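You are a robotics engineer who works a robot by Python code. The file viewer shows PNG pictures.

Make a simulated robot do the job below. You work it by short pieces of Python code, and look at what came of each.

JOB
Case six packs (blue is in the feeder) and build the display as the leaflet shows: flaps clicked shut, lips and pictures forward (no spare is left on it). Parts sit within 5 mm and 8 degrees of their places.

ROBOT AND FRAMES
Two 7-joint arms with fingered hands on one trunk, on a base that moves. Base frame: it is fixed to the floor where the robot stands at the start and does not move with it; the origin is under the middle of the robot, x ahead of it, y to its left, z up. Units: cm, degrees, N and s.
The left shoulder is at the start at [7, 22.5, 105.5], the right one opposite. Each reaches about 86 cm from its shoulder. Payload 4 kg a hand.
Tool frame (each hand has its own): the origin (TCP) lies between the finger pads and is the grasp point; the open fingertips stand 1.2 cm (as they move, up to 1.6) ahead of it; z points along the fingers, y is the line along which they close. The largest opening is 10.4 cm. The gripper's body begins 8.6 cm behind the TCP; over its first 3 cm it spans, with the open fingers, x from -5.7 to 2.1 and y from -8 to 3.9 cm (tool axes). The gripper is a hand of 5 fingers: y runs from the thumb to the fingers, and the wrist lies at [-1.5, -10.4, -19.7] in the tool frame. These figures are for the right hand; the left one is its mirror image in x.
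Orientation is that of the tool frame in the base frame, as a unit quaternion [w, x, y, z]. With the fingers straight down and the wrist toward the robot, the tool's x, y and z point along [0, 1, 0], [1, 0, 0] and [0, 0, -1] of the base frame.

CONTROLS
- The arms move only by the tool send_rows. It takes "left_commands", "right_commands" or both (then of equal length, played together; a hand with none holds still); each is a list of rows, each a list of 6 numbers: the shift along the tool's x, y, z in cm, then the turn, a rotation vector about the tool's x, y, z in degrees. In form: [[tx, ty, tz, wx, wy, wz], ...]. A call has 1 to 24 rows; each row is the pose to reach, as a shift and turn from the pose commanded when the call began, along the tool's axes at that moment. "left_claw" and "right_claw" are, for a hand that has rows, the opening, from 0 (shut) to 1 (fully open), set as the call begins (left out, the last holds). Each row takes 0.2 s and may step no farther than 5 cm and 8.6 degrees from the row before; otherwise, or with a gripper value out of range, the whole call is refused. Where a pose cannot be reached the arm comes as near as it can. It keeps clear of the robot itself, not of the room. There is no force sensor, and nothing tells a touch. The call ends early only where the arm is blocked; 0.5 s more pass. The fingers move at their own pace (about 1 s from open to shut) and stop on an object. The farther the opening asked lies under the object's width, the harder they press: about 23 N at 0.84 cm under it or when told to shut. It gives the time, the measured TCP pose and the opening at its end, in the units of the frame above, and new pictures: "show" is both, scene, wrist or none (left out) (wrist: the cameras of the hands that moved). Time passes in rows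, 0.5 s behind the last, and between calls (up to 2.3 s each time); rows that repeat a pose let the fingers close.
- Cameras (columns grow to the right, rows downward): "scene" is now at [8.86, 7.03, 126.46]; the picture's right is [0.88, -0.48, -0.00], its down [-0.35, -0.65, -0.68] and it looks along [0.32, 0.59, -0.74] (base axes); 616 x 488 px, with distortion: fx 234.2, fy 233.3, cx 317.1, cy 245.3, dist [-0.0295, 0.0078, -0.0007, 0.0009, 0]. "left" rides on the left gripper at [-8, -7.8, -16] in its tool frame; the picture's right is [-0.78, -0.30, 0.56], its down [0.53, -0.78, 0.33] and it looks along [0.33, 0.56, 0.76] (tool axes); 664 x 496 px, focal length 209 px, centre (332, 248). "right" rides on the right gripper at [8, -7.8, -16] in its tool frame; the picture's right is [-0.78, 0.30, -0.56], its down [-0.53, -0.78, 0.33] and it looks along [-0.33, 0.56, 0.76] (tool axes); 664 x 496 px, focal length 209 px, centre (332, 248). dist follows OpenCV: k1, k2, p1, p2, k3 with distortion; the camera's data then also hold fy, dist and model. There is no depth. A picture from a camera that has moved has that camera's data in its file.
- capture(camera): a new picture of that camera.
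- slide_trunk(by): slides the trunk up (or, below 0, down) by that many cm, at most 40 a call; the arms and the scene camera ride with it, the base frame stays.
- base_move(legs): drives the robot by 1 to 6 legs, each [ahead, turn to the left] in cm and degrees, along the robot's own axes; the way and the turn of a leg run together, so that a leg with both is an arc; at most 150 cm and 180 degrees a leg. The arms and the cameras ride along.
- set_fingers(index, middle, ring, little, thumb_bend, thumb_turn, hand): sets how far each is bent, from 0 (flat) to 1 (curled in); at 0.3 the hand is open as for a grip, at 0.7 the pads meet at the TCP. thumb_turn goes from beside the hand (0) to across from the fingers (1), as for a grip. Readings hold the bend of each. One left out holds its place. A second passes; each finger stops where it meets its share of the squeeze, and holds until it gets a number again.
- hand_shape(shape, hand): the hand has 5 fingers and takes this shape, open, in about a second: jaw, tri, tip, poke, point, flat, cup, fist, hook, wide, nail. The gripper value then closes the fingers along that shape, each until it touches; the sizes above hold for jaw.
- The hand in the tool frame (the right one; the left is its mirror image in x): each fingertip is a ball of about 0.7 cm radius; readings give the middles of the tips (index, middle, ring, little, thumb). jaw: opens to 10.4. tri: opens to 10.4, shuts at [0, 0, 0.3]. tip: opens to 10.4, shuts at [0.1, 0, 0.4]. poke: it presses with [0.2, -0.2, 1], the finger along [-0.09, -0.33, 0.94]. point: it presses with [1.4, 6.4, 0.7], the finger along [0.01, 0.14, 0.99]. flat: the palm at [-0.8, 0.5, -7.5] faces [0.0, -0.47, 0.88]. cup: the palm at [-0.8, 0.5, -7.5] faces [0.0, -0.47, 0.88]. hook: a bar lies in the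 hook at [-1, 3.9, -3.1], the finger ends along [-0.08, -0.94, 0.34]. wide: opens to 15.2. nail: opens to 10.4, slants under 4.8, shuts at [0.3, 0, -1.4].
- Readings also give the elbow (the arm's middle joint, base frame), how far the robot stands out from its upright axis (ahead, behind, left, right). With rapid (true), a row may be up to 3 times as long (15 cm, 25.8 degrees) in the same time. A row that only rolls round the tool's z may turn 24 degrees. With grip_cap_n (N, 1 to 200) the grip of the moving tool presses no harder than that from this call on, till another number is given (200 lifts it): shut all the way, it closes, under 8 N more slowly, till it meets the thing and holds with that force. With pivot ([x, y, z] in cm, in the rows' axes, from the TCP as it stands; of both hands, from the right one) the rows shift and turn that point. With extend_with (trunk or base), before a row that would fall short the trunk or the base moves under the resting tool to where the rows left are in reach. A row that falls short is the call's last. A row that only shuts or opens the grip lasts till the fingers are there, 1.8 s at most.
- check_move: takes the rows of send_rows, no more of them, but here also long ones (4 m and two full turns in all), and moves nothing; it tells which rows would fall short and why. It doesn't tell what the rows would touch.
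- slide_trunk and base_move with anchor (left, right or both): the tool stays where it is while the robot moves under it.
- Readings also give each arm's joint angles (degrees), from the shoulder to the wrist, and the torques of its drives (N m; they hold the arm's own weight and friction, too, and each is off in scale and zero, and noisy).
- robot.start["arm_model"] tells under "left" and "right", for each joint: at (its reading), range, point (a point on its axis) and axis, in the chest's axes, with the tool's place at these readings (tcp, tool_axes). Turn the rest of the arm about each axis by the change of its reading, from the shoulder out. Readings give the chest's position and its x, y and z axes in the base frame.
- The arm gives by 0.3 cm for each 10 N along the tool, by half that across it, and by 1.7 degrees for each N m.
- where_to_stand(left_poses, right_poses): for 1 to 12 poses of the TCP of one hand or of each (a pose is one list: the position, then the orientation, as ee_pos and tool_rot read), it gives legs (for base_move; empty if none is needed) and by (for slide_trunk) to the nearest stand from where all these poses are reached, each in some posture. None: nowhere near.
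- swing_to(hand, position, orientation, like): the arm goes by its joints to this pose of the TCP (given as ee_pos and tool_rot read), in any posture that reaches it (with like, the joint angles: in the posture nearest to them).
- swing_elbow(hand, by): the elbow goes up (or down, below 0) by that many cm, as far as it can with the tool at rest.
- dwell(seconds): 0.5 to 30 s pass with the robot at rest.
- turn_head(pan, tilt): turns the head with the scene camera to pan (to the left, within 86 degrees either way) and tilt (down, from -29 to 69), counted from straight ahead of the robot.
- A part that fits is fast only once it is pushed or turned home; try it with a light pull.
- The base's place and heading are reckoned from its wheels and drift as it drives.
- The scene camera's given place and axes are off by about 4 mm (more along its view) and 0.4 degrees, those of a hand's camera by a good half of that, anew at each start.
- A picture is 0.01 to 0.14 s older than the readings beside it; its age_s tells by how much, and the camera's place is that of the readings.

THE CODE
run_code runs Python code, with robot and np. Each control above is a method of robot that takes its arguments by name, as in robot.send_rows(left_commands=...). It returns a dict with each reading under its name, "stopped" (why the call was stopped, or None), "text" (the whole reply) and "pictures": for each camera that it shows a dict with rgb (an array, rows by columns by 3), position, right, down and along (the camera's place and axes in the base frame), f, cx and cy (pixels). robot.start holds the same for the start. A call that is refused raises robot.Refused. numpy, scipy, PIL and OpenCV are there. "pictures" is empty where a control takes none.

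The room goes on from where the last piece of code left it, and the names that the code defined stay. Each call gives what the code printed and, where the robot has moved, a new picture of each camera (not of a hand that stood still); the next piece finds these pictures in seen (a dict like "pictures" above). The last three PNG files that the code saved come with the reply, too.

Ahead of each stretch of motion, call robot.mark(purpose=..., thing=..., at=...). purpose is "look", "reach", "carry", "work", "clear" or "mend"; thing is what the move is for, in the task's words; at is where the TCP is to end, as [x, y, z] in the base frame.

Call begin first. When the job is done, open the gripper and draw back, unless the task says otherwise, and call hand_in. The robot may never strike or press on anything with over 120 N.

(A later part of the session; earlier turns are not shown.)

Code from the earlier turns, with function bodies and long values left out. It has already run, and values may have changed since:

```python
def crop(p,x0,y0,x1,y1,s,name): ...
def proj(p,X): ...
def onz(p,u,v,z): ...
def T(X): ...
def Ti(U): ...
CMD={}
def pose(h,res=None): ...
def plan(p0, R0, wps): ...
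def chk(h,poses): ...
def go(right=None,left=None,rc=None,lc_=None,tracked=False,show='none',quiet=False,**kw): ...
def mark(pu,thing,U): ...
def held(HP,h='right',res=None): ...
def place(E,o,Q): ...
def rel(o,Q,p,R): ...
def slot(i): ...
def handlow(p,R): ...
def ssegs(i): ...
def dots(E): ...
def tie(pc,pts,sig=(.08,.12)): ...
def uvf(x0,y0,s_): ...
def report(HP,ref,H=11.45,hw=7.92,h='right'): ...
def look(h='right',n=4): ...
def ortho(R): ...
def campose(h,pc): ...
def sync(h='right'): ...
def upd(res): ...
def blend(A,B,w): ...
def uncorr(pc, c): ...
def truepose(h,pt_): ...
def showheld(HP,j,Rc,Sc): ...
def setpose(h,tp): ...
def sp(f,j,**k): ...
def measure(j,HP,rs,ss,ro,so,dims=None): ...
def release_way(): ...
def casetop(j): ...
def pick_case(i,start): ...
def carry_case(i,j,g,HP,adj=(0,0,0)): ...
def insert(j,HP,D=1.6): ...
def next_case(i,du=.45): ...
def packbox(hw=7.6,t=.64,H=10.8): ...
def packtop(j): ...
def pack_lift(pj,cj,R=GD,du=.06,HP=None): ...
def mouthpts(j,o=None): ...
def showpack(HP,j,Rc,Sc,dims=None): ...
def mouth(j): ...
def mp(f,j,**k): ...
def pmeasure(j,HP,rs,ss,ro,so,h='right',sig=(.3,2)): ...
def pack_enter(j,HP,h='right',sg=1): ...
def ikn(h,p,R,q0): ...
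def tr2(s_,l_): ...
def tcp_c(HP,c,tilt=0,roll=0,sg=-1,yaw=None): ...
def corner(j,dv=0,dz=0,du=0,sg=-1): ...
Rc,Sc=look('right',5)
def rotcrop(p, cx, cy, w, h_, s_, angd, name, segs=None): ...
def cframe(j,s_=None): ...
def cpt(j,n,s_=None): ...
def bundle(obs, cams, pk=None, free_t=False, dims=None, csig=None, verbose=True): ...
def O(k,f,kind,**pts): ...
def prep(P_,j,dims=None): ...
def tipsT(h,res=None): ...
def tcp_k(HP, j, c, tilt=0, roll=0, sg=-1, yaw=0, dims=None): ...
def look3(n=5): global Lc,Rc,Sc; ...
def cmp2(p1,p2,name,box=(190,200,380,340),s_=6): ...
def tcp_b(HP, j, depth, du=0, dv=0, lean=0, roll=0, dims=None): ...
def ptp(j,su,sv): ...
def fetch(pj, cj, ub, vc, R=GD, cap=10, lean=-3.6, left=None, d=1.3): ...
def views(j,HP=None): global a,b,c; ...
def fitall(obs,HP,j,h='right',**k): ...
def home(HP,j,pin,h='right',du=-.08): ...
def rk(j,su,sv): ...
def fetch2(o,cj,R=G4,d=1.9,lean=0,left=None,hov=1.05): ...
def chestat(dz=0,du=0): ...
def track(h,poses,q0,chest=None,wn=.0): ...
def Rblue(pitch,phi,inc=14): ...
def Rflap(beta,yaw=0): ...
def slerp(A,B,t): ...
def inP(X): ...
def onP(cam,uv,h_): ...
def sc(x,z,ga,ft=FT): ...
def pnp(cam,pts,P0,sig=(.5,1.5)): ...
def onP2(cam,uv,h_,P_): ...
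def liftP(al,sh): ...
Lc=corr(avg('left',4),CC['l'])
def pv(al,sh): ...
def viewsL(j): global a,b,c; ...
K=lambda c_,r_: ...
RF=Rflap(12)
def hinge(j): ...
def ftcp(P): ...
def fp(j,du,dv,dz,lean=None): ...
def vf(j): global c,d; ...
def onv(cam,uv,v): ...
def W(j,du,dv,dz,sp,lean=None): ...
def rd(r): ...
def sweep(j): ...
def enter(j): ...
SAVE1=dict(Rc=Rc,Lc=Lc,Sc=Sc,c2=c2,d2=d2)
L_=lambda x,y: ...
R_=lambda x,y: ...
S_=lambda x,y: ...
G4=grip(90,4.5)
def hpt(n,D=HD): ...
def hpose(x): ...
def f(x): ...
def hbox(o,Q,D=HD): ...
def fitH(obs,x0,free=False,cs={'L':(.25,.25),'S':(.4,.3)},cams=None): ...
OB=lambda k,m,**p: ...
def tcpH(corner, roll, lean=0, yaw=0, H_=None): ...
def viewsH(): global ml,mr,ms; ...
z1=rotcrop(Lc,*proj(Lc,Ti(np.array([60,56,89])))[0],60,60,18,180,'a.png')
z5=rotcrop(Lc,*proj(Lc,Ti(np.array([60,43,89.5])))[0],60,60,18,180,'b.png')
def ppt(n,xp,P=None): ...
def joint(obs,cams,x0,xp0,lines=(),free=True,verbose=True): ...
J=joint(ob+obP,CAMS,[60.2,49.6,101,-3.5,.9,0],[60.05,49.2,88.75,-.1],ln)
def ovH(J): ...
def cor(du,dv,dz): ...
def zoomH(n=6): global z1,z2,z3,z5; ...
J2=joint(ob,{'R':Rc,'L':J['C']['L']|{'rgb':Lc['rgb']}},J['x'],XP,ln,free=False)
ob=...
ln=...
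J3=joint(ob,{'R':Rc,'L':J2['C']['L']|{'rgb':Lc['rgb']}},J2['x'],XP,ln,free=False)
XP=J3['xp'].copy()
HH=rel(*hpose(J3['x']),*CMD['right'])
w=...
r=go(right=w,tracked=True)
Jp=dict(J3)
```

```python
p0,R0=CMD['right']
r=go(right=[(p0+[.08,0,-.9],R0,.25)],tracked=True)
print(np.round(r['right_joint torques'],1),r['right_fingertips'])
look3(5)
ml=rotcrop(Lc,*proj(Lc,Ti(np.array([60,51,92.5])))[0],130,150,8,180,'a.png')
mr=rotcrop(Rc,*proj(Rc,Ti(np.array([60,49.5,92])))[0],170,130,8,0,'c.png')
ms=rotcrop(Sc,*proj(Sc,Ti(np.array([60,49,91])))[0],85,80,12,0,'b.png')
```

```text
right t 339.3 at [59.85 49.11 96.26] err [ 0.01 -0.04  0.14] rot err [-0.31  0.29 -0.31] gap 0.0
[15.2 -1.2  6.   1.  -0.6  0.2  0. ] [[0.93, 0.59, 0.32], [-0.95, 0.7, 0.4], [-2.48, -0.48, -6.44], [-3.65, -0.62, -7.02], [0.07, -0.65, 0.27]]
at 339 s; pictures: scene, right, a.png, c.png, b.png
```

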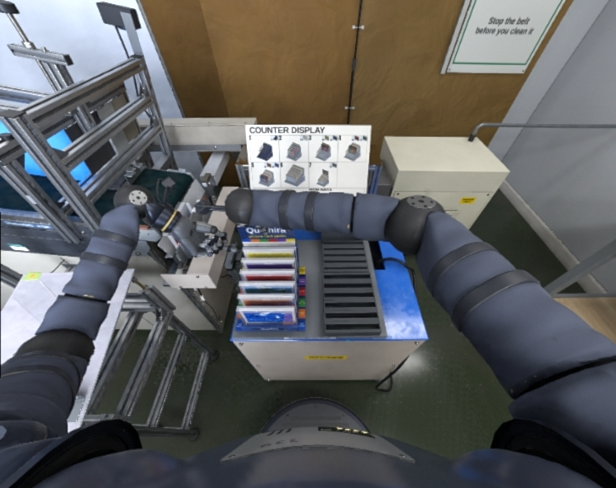

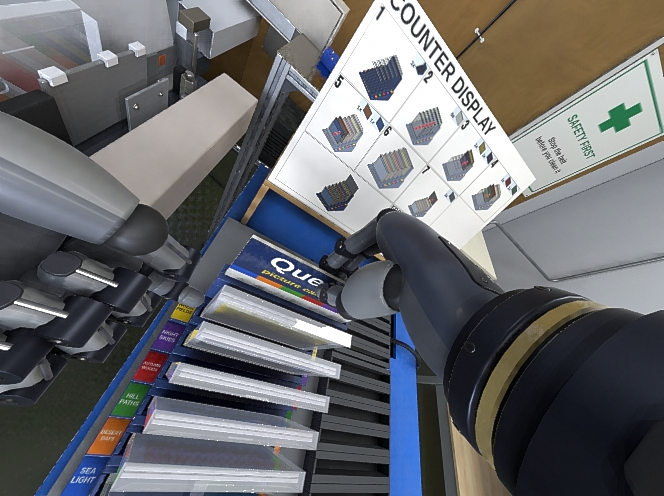

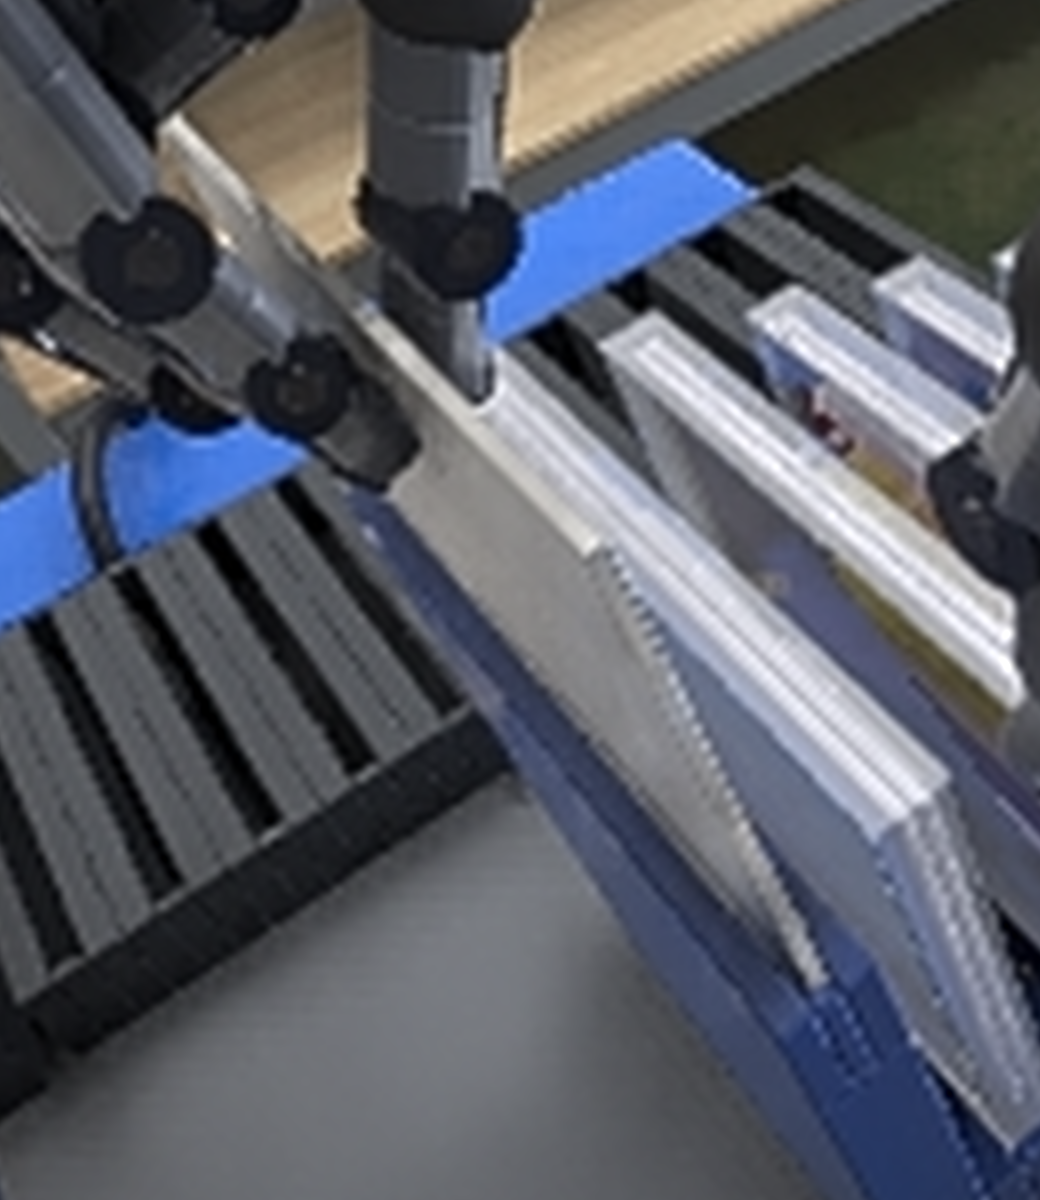

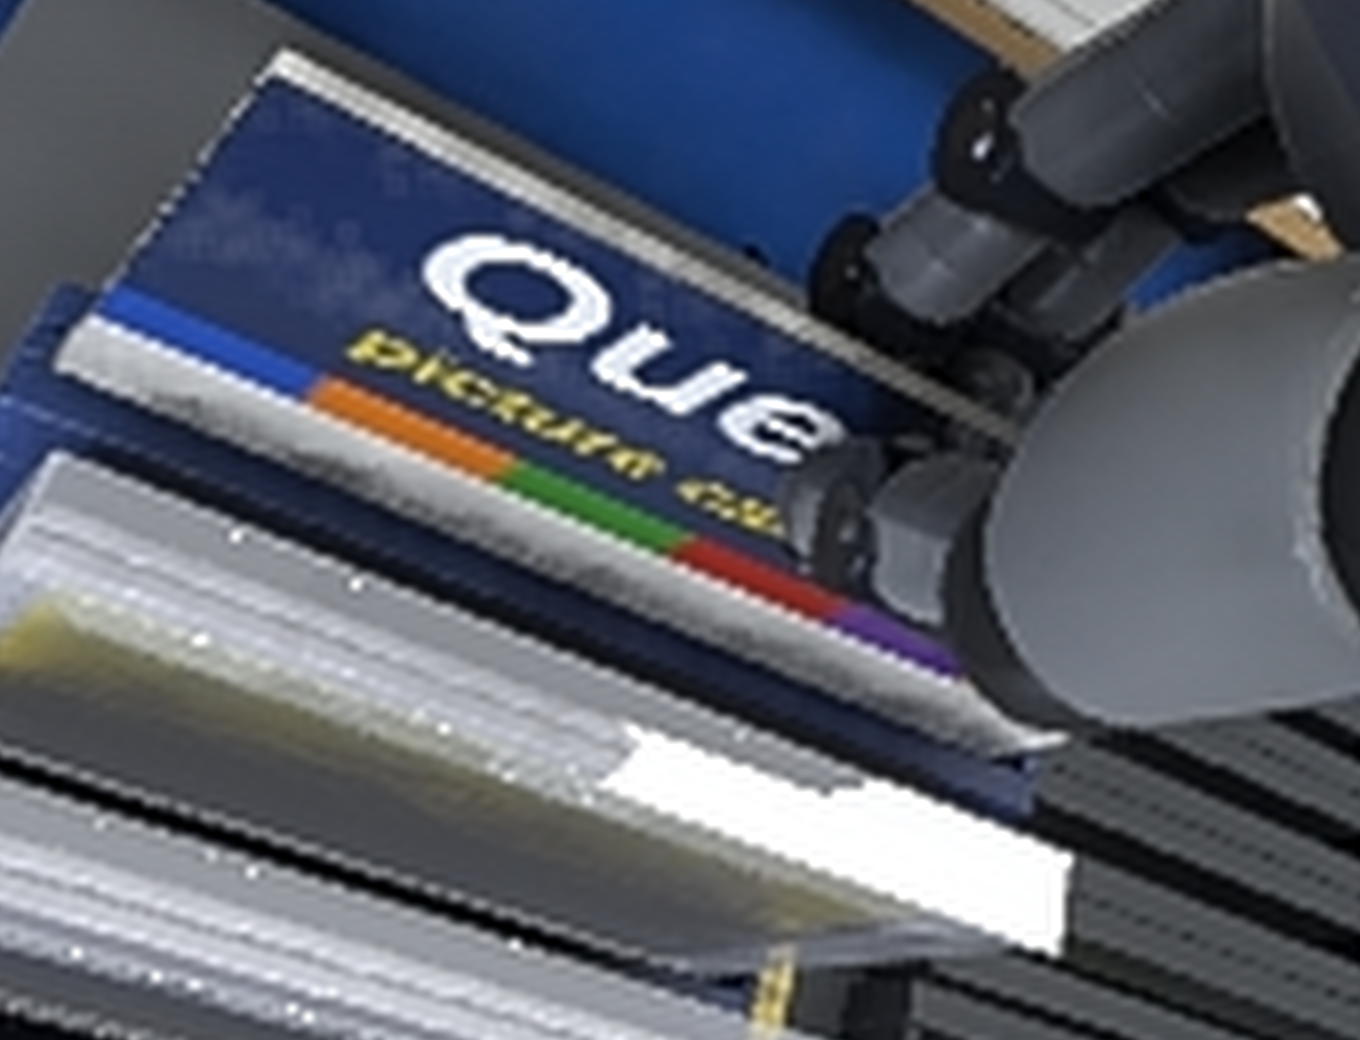

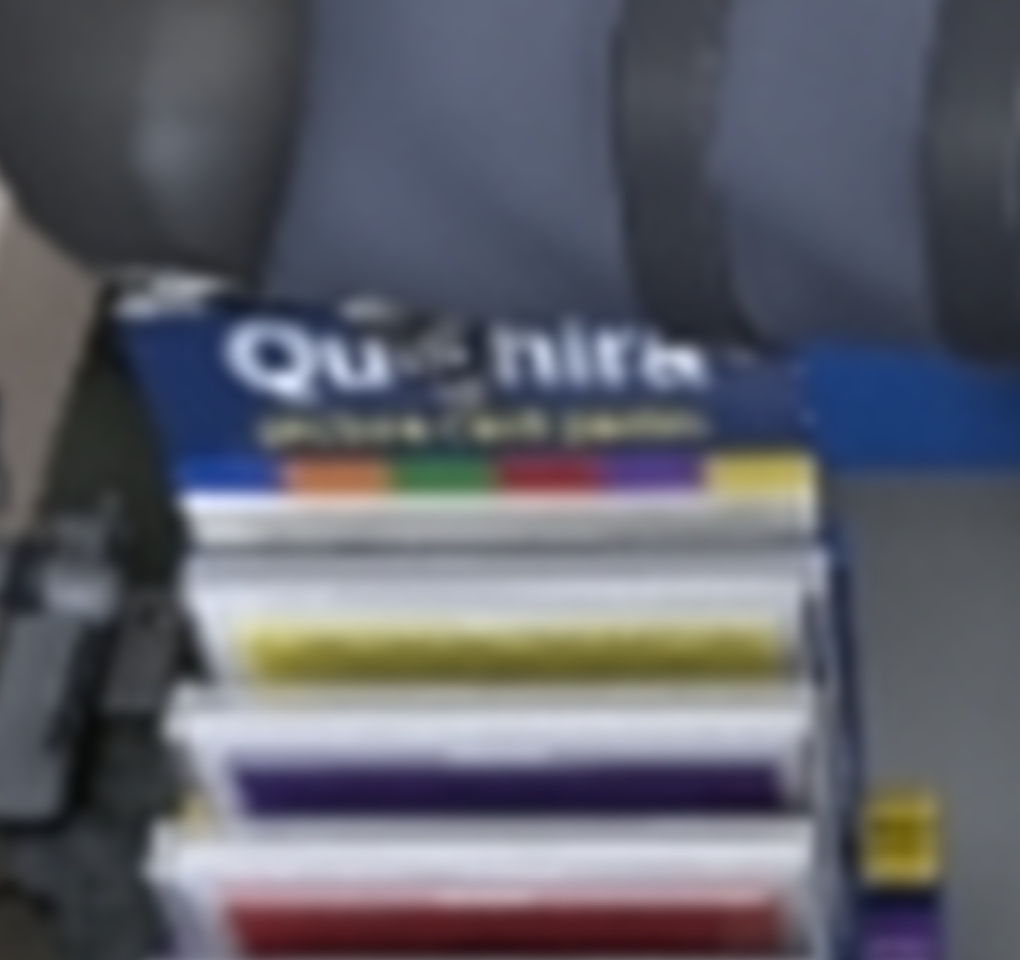

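```python
ob=OB('L',ml,TLB=(583,558),TLF=(608,540),TRB=(160,130),TRF=(178,118))+[o_ for o_ in OB('L',z1,pLF=(808,615),pLB=(595,785),qLB=(645,685),qLF=(697,643))+OB('L',z5,pRB=(412,512))]
ob+=OB('R',mr,TLF=(268,75),TLB=(280,48),sb0=(90,313),sb1=(300,403),sb2=(495,483),sb3=(668,557),sb4=(825,622),sb5=(962,680),pLB=(60,283),pRF=(1030,815))
J4=joint(ob,{'R':Rc,'L':J3['C']['L']|{'rgb':Lc['rgb']}},J3['x'],XP,free=False)
print(rel(*hpose(J4['x']),*pose('right'))[0], rel(*hpose(J['x']),np.array([60.14,49.61,99.74]),CMD['right'][1])[0])
```

```text
hdr [60.09 49.02 97.49  0.61  0.14  0.69] panel [60.04 49.04 88.87 -0.06] dims [10.97  8.01  6.65  5.91  0.28  0.85  8.48  0.22  8.13]
cams ['L'] [[-0.14 -0.06 -0.33 -0.12  0.15 -0.02]]
res [('L', 'TRB', [0.2, 0.7]), ('L', 'pRB', [-0.6, -0.8]), ('R', 'pRF', [0.7, 0.1])]
left corner rel slot centre [-0.08  8.11 -2.26] right corner [ 0.13 -7.91 -2.43] slot half len 8.13
[-0.07  0.36 -1.21] [ 0.08  0.46 -1.32]
at 339 s; pictures: none, as the robot has not moved
```

```python
p0,R0=CMD['right']
mark('clear','header',p0+[-1.5,-2,7])
r=go(right=[(p0+[0,0,.2],R0,.1)],rc=.35,tracked=True,grip_cap_n=200,quiet=True)
print(r['right_finger_gap'])
r=go(right=[(p0+[0,0,3.5],R0,1.2),(p0+[-1.5,-2,7],R0,2)],tracked=True)
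look3(6)
ml=rotcrop(Lc,*proj(Lc,Ti(np.array([58,51,91.5])))[0],150,170,7,180,'a.png')
mr=rotcrop(Rc,*proj(Rc,Ti(np.array([52,49.5,88])))[0],230,290,4.2,0,'c.png')
ms=rotcrop(Sc,*proj(Sc,Ti(np.array([52,49,86])))[0],110,130,9,0,'b.png')
```

```text
0.5
right t 342.2 at [ 58.55  47.05 103.21] err [ 0.22 -0.1   0.09] rot err [-0.26  0.19 -0.21] gap 3.5
at 342 s; pictures: scene, right, a.png, c.png, b.png
```

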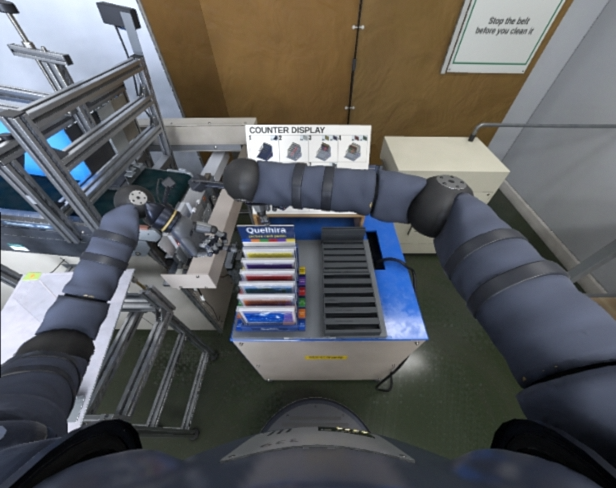

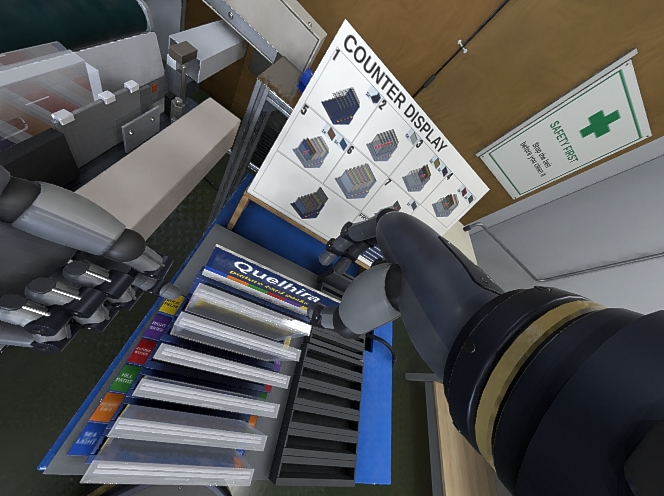

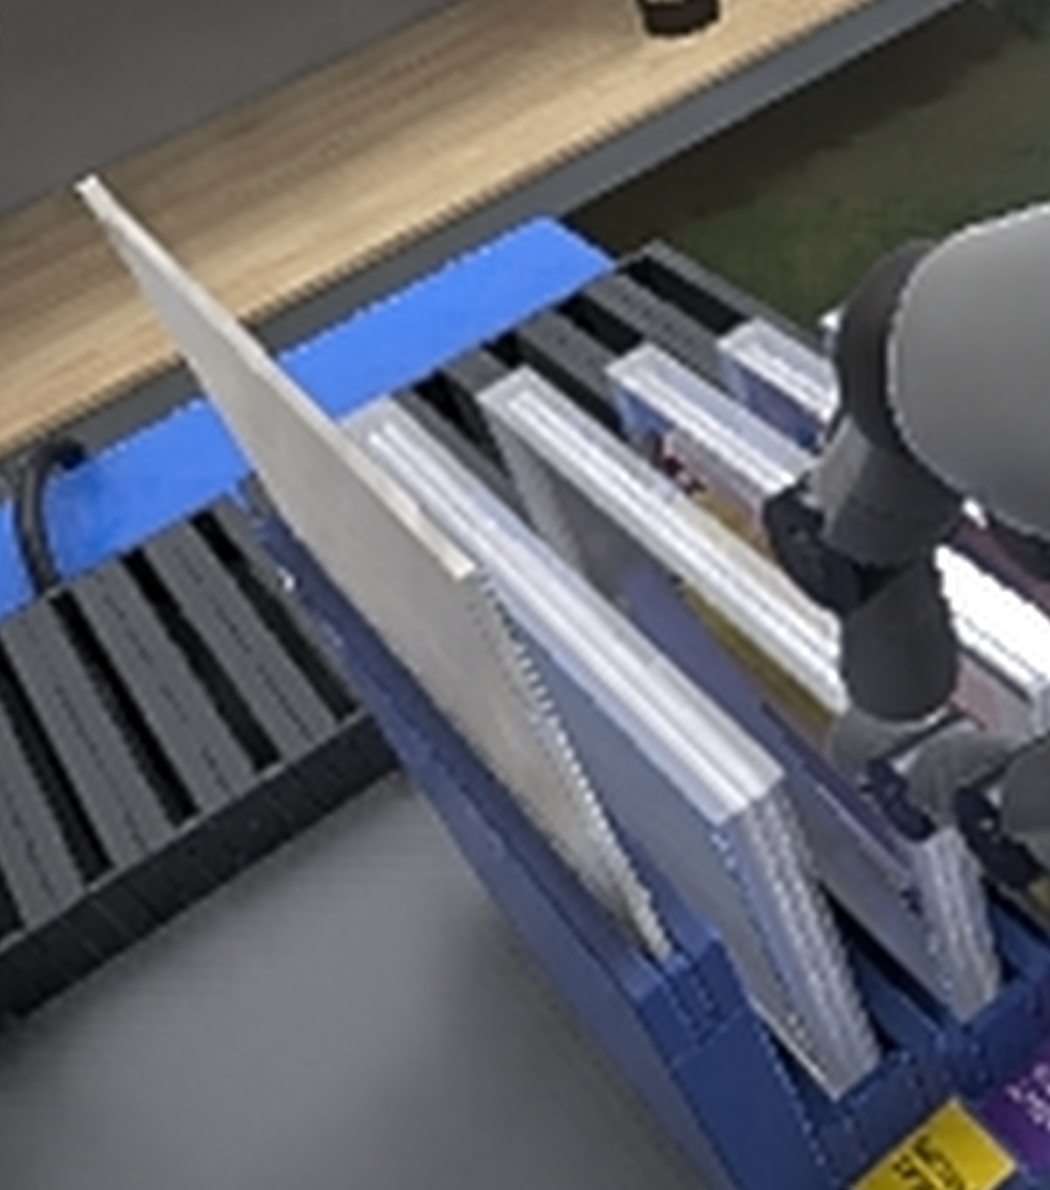

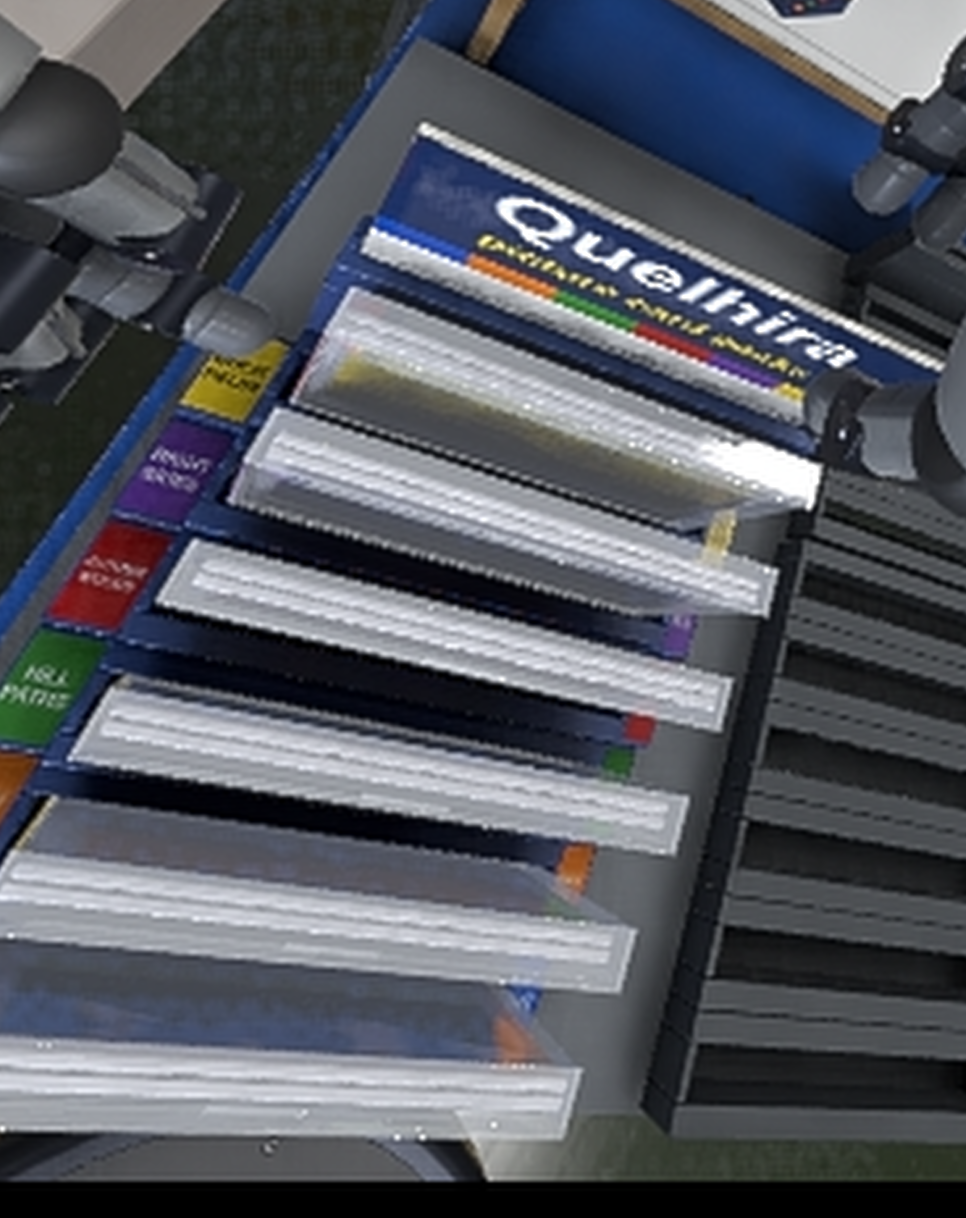

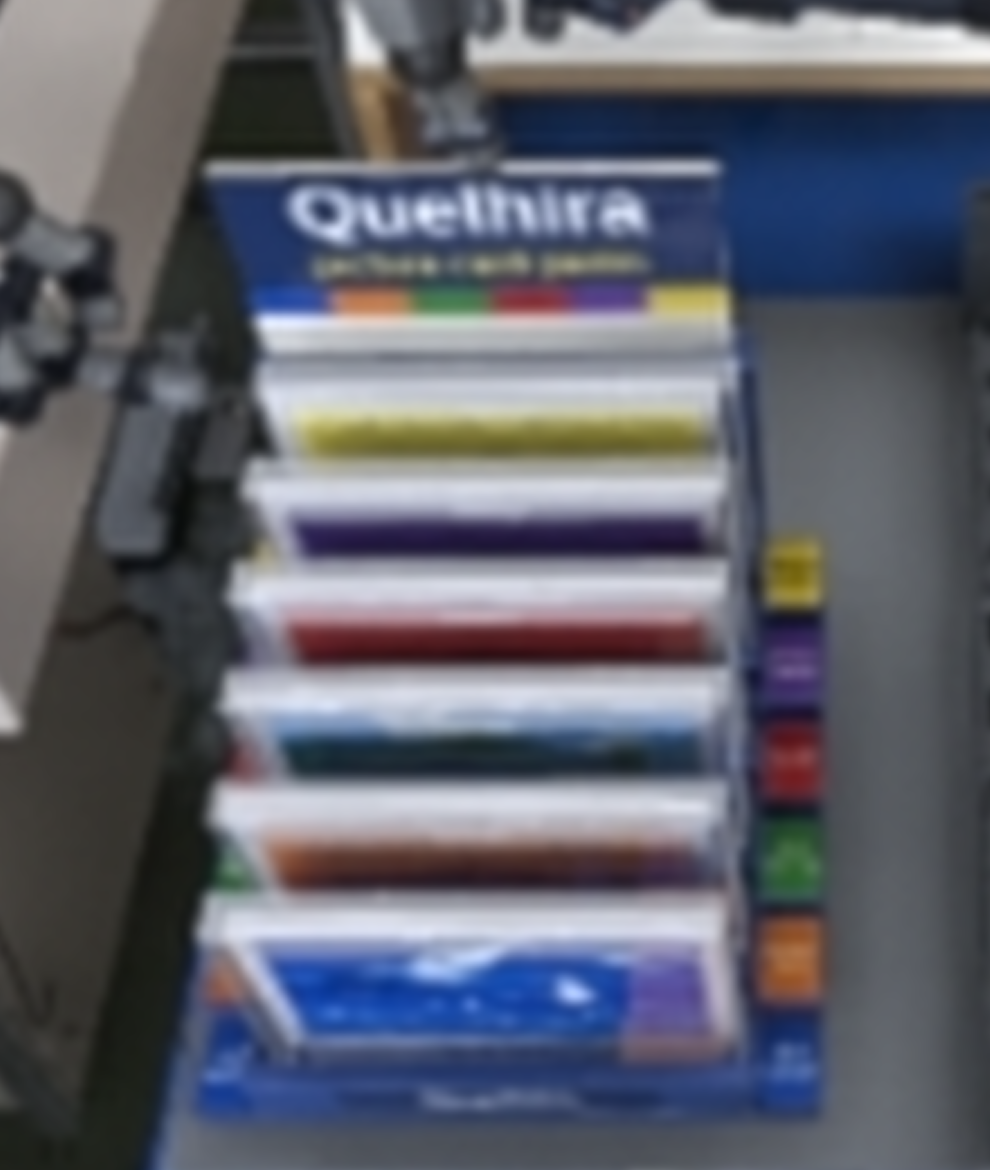

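```python
ob=OB('L',ml,TLB=(458,582),TLF=(478,566),TRB=(78,187),TRF=(94,176),pLF=(718,935),pLB=(637,1003),pRB=(250,515))
ob+=OB('R',mr,TLF=(418,137),TLB=(425,123),sb0=(372,227),sb1=(466,268),sb2=(552,303),sb3=(632,337),sb4=(706,368),sb5=(777,396),pLF=(335,265),pLB=(365,215))
ob+=OB('S',ms,TLF=(210,175),TRF=(722,172),sb0=(255,318),sb6=(730,318))
J5=joint(ob,{'R':Rc,'L':Lc,'S':Sc},J4['x'],XP,free=False)
z0=np.zeros(4); sg=[]
for j in range(1,7):
    sg.append([Ti(cpt(j,n,z0)+[0,0,.1]) for n in ('LF','LH','RH','RF','LF')])
mr2=rotcrop(Rc,*proj(Rc,Ti(np.array([50,49.5,87])))[0],260,260,4.6,0,'c.png',sg)
for j,(a_,b_) in {6:((352,288),(823,463)),5:((277,407),(779,568)),4:((193,537),(733,678)),3:((115,686),(690,797)),2:(None,(637,930)),1:(None,(583,1068))}.items():
    zz=cpt(j,'LH',z0)[2]+.1
    print(j,[ (T(onz(Rc,*mr(*q),zz))-cpt(j,n,z0))[:2] for q,n in ((a_,'LH'),(b_,'RH')) if q])
```

```text
hdr [60.05 49.03 97.73  0.42  0.26  0.03] panel [59.99 49.01 89.26 -0.2 ] dims [10.97  8.01  6.65  5.91  0.28  0.84  8.48  0.22  8.13]
cams ['L', 'S'] [[ 0.34  0.16  0.2   0.09 -0.04  0.04]
 [ 0.03 -0.1   0.    0.16  0.06  0.03]]
res []
left corner rel slot centre [-0.03  8.11 -2.44] right corner [ 0.04 -7.91 -2.56] slot half len 8.13
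6 [array([ 0.33, -0.35]), array([ 0.49, -0.36])]
5 [array([ 0.38, -0.27]), array([ 0.38, -0.25])]
4 [array([ 0.44, -0.15]), array([ 0.38, -0.17])]
3 [array([ 0.45, -0.38]), array([ 0.42, -0.31])]
2 [array([ 0.32, -0.28])]
1 [array([ 0.37, -0.3 ])]
at 342 s; pictures: c.png
```

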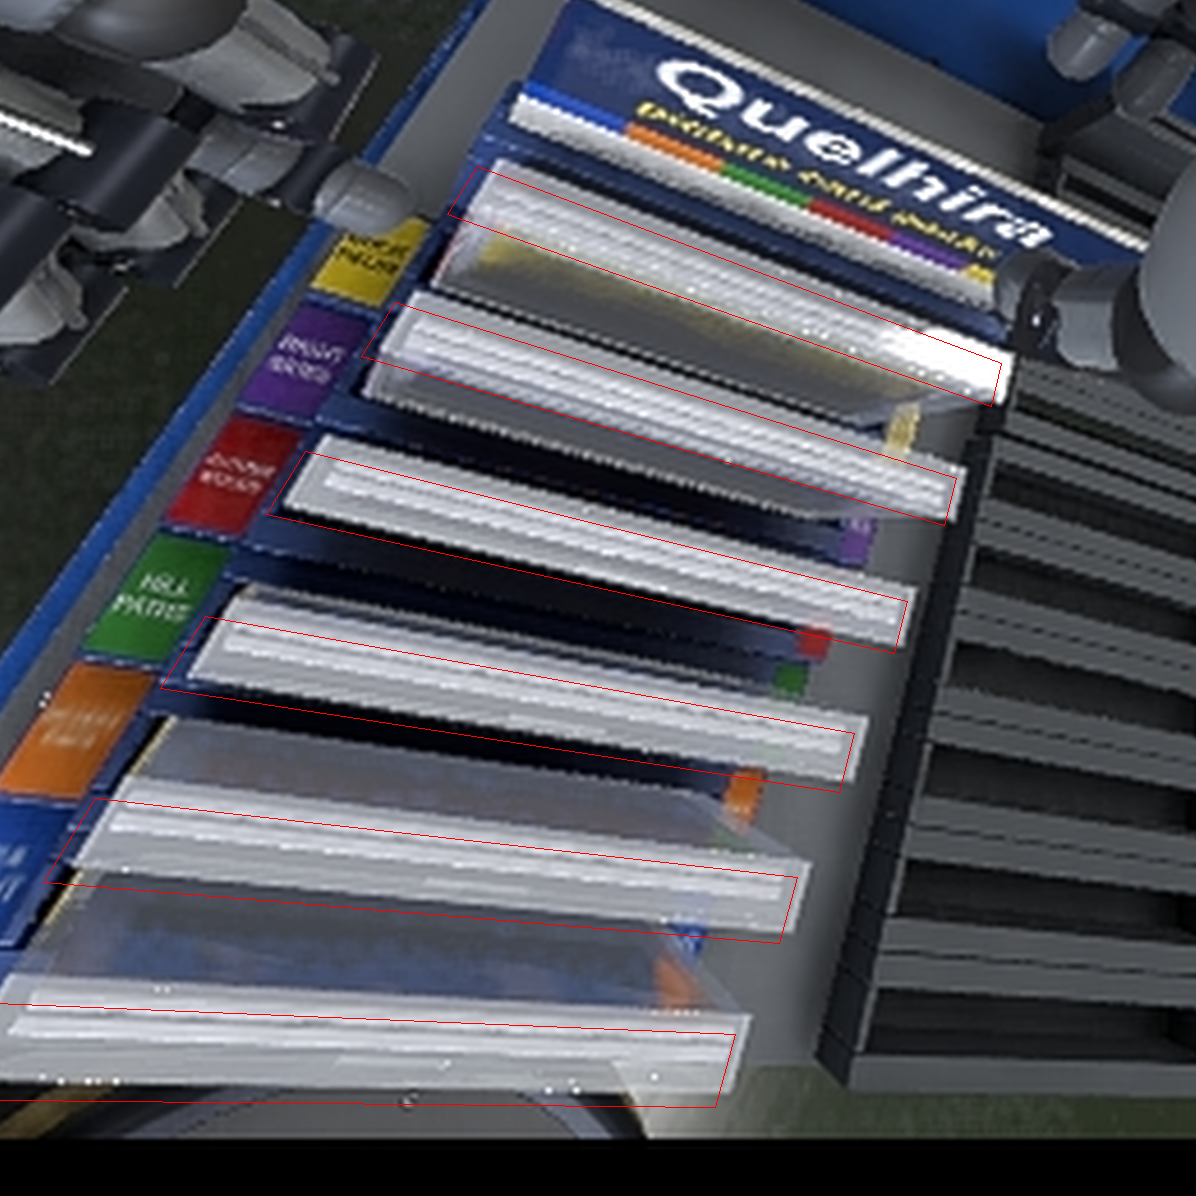

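```python
pRe=np.array([44,20,106.]); pLe=np.array([42,64,104.])
wr=[(pRe,G4,3.5)]; wl=[(CMD['left'][0]+[-1,2,3],RF,2),(pLe,RF,2)]
print(chk('right',plan(*pose('right'),wr)).split('\n')[0], '|', chk('left',plan(*pose('left'),wl)).split('\n')[0])
mark('clear','display',pRe)
r=go(right=wr,left=wl,rc=1.0,tracked=True)
r=upd(robot.hand_shape(shape='jaw',hand='left')); print(r['left_finger_gap'],r['right_finger_gap'])
look3(6)
ms=rotcrop(Sc,*proj(Sc,Ti(np.array([52,44,86])))[0],150,140,8,0,'b.png')
```

```text
every row is in reach | every row is in reach
right t 345.2 at [ 43.86  20.19 106.04] err [-0.14  0.19  0.04] rot err [ 0.15  0.24 -0.3 ] gap 10.13
left t 345.2 at [ 42.22  63.68 104.15] err [ 0.22 -0.32  0.15] rot err [-0.16 -0.16 -0.38] gap 0.03
9.24 10.13
at 357 s; pictures: scene, right, left, b.png
```

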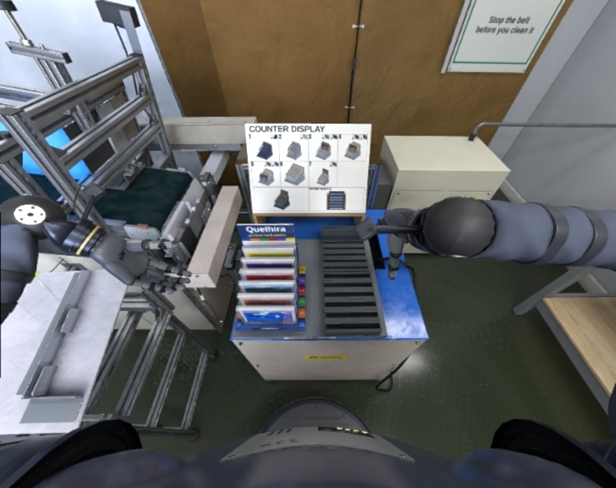

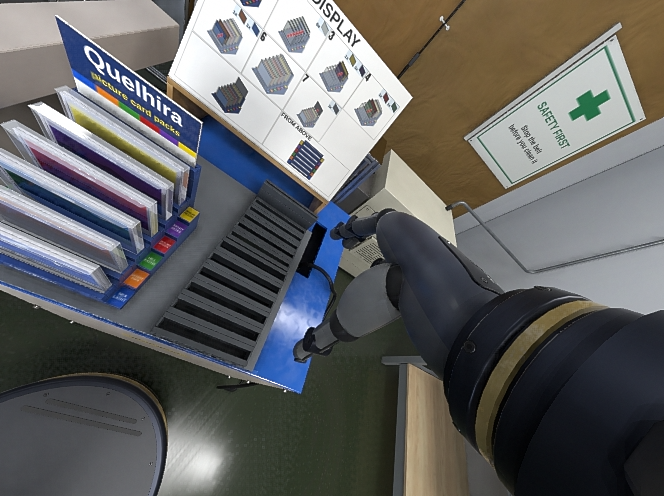

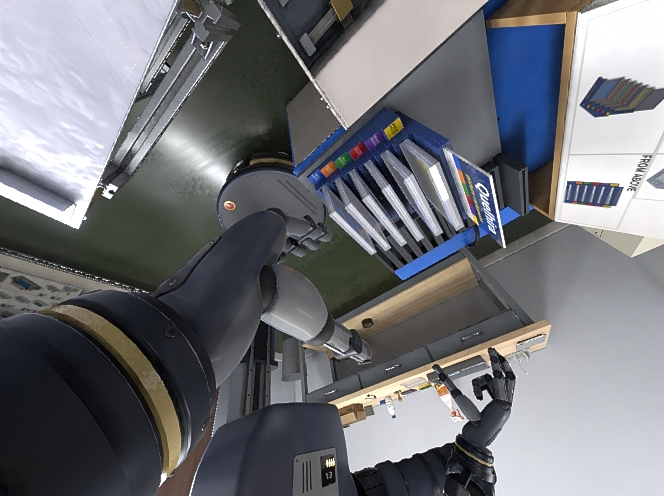

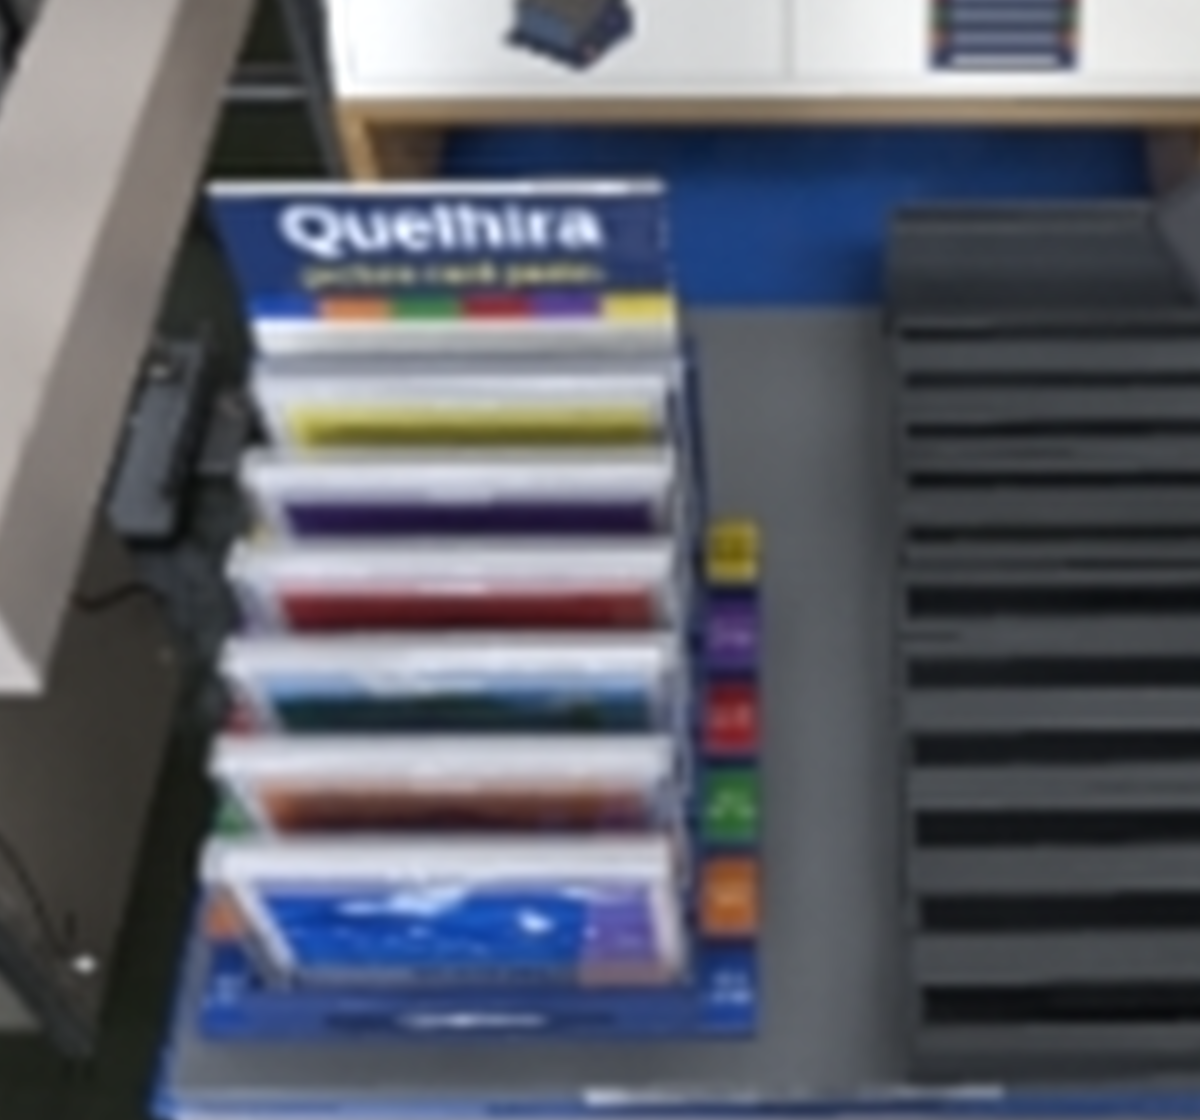

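```python
crop(Rc,0,10,230,320,4.2,'c.png')
rotcrop(Lc,400,200,220,160,5.5,180,'a.png');
```

```text
at 357 s; pictures: c.png, a.png
```

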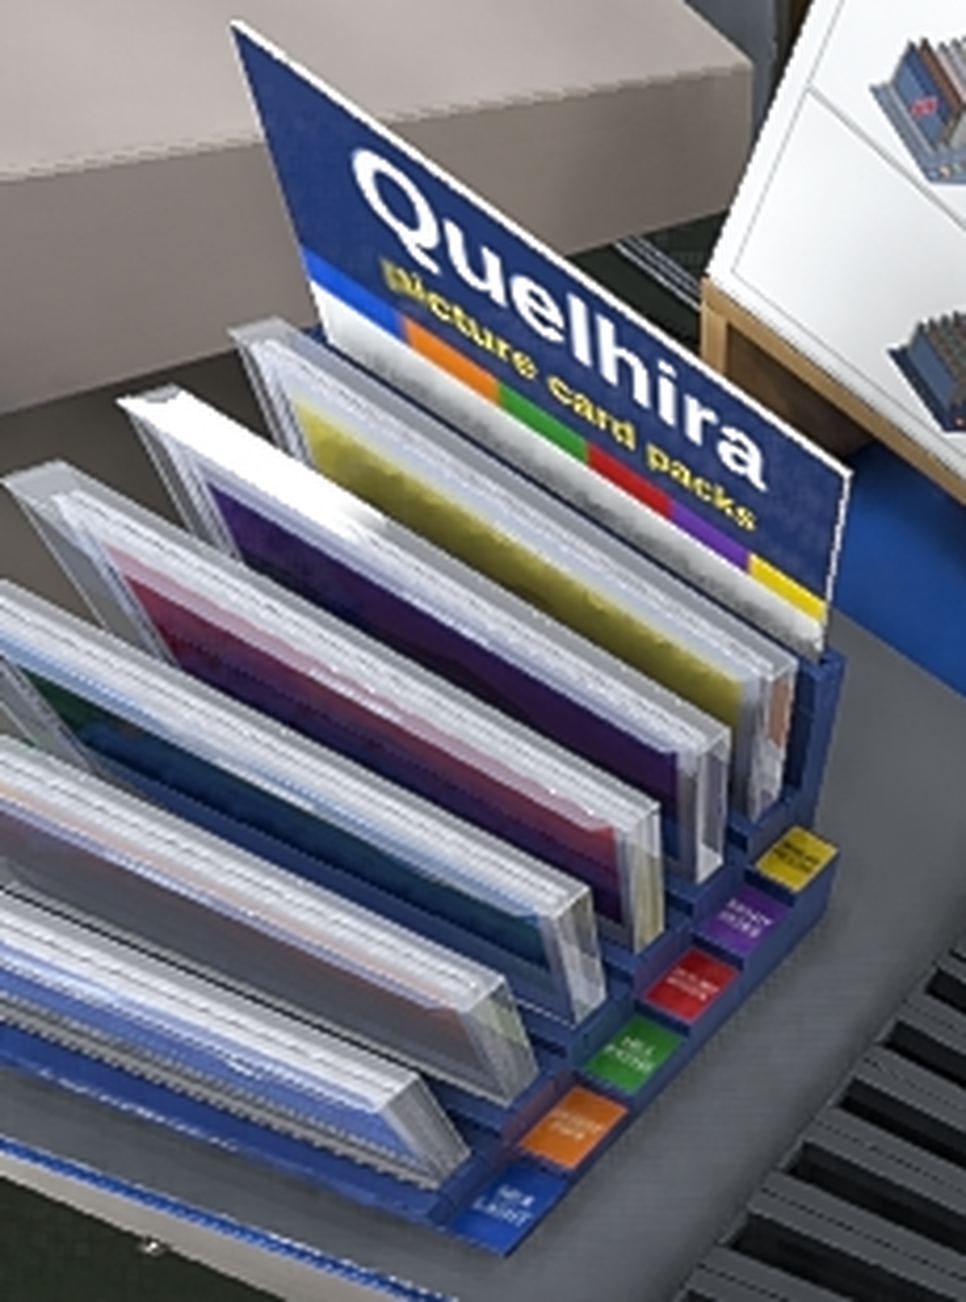

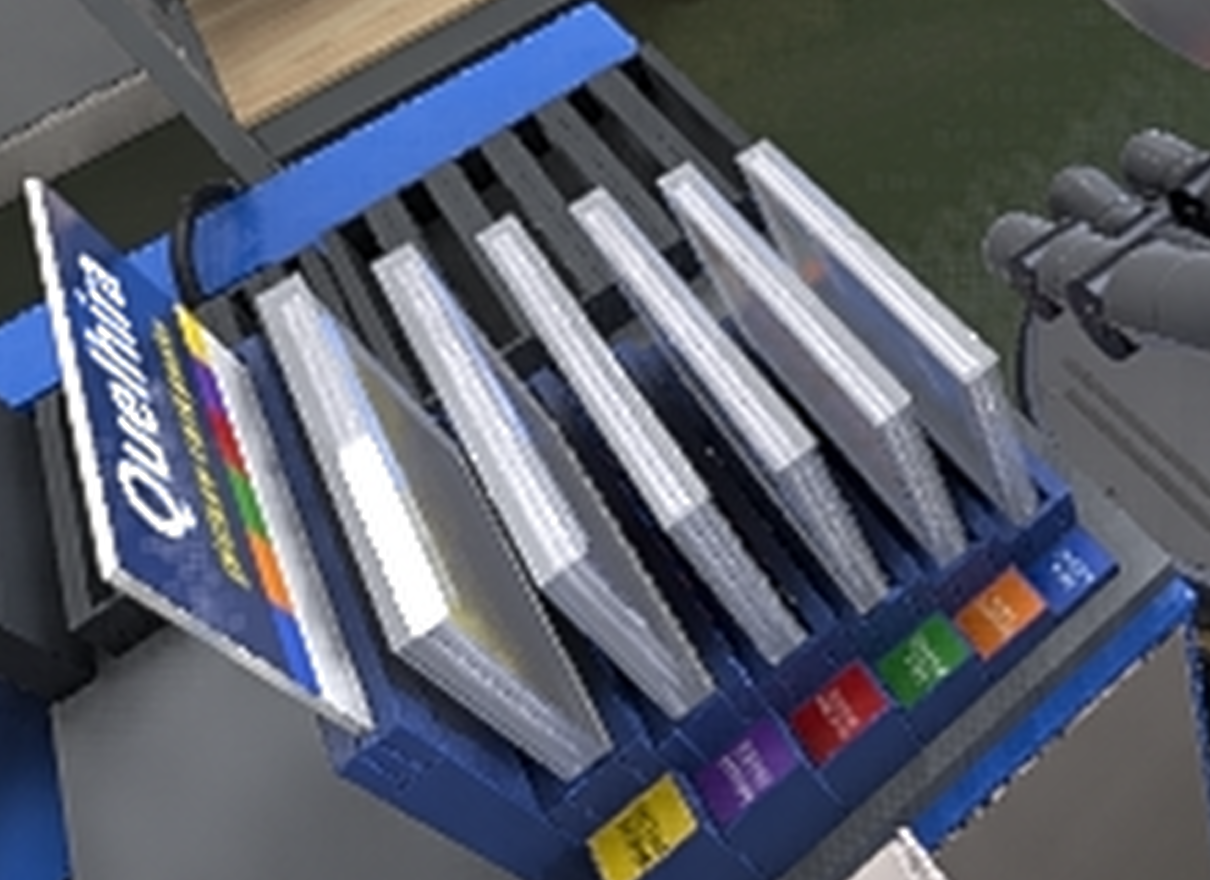

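Request:
hand_in()

```text
Handed in.
```

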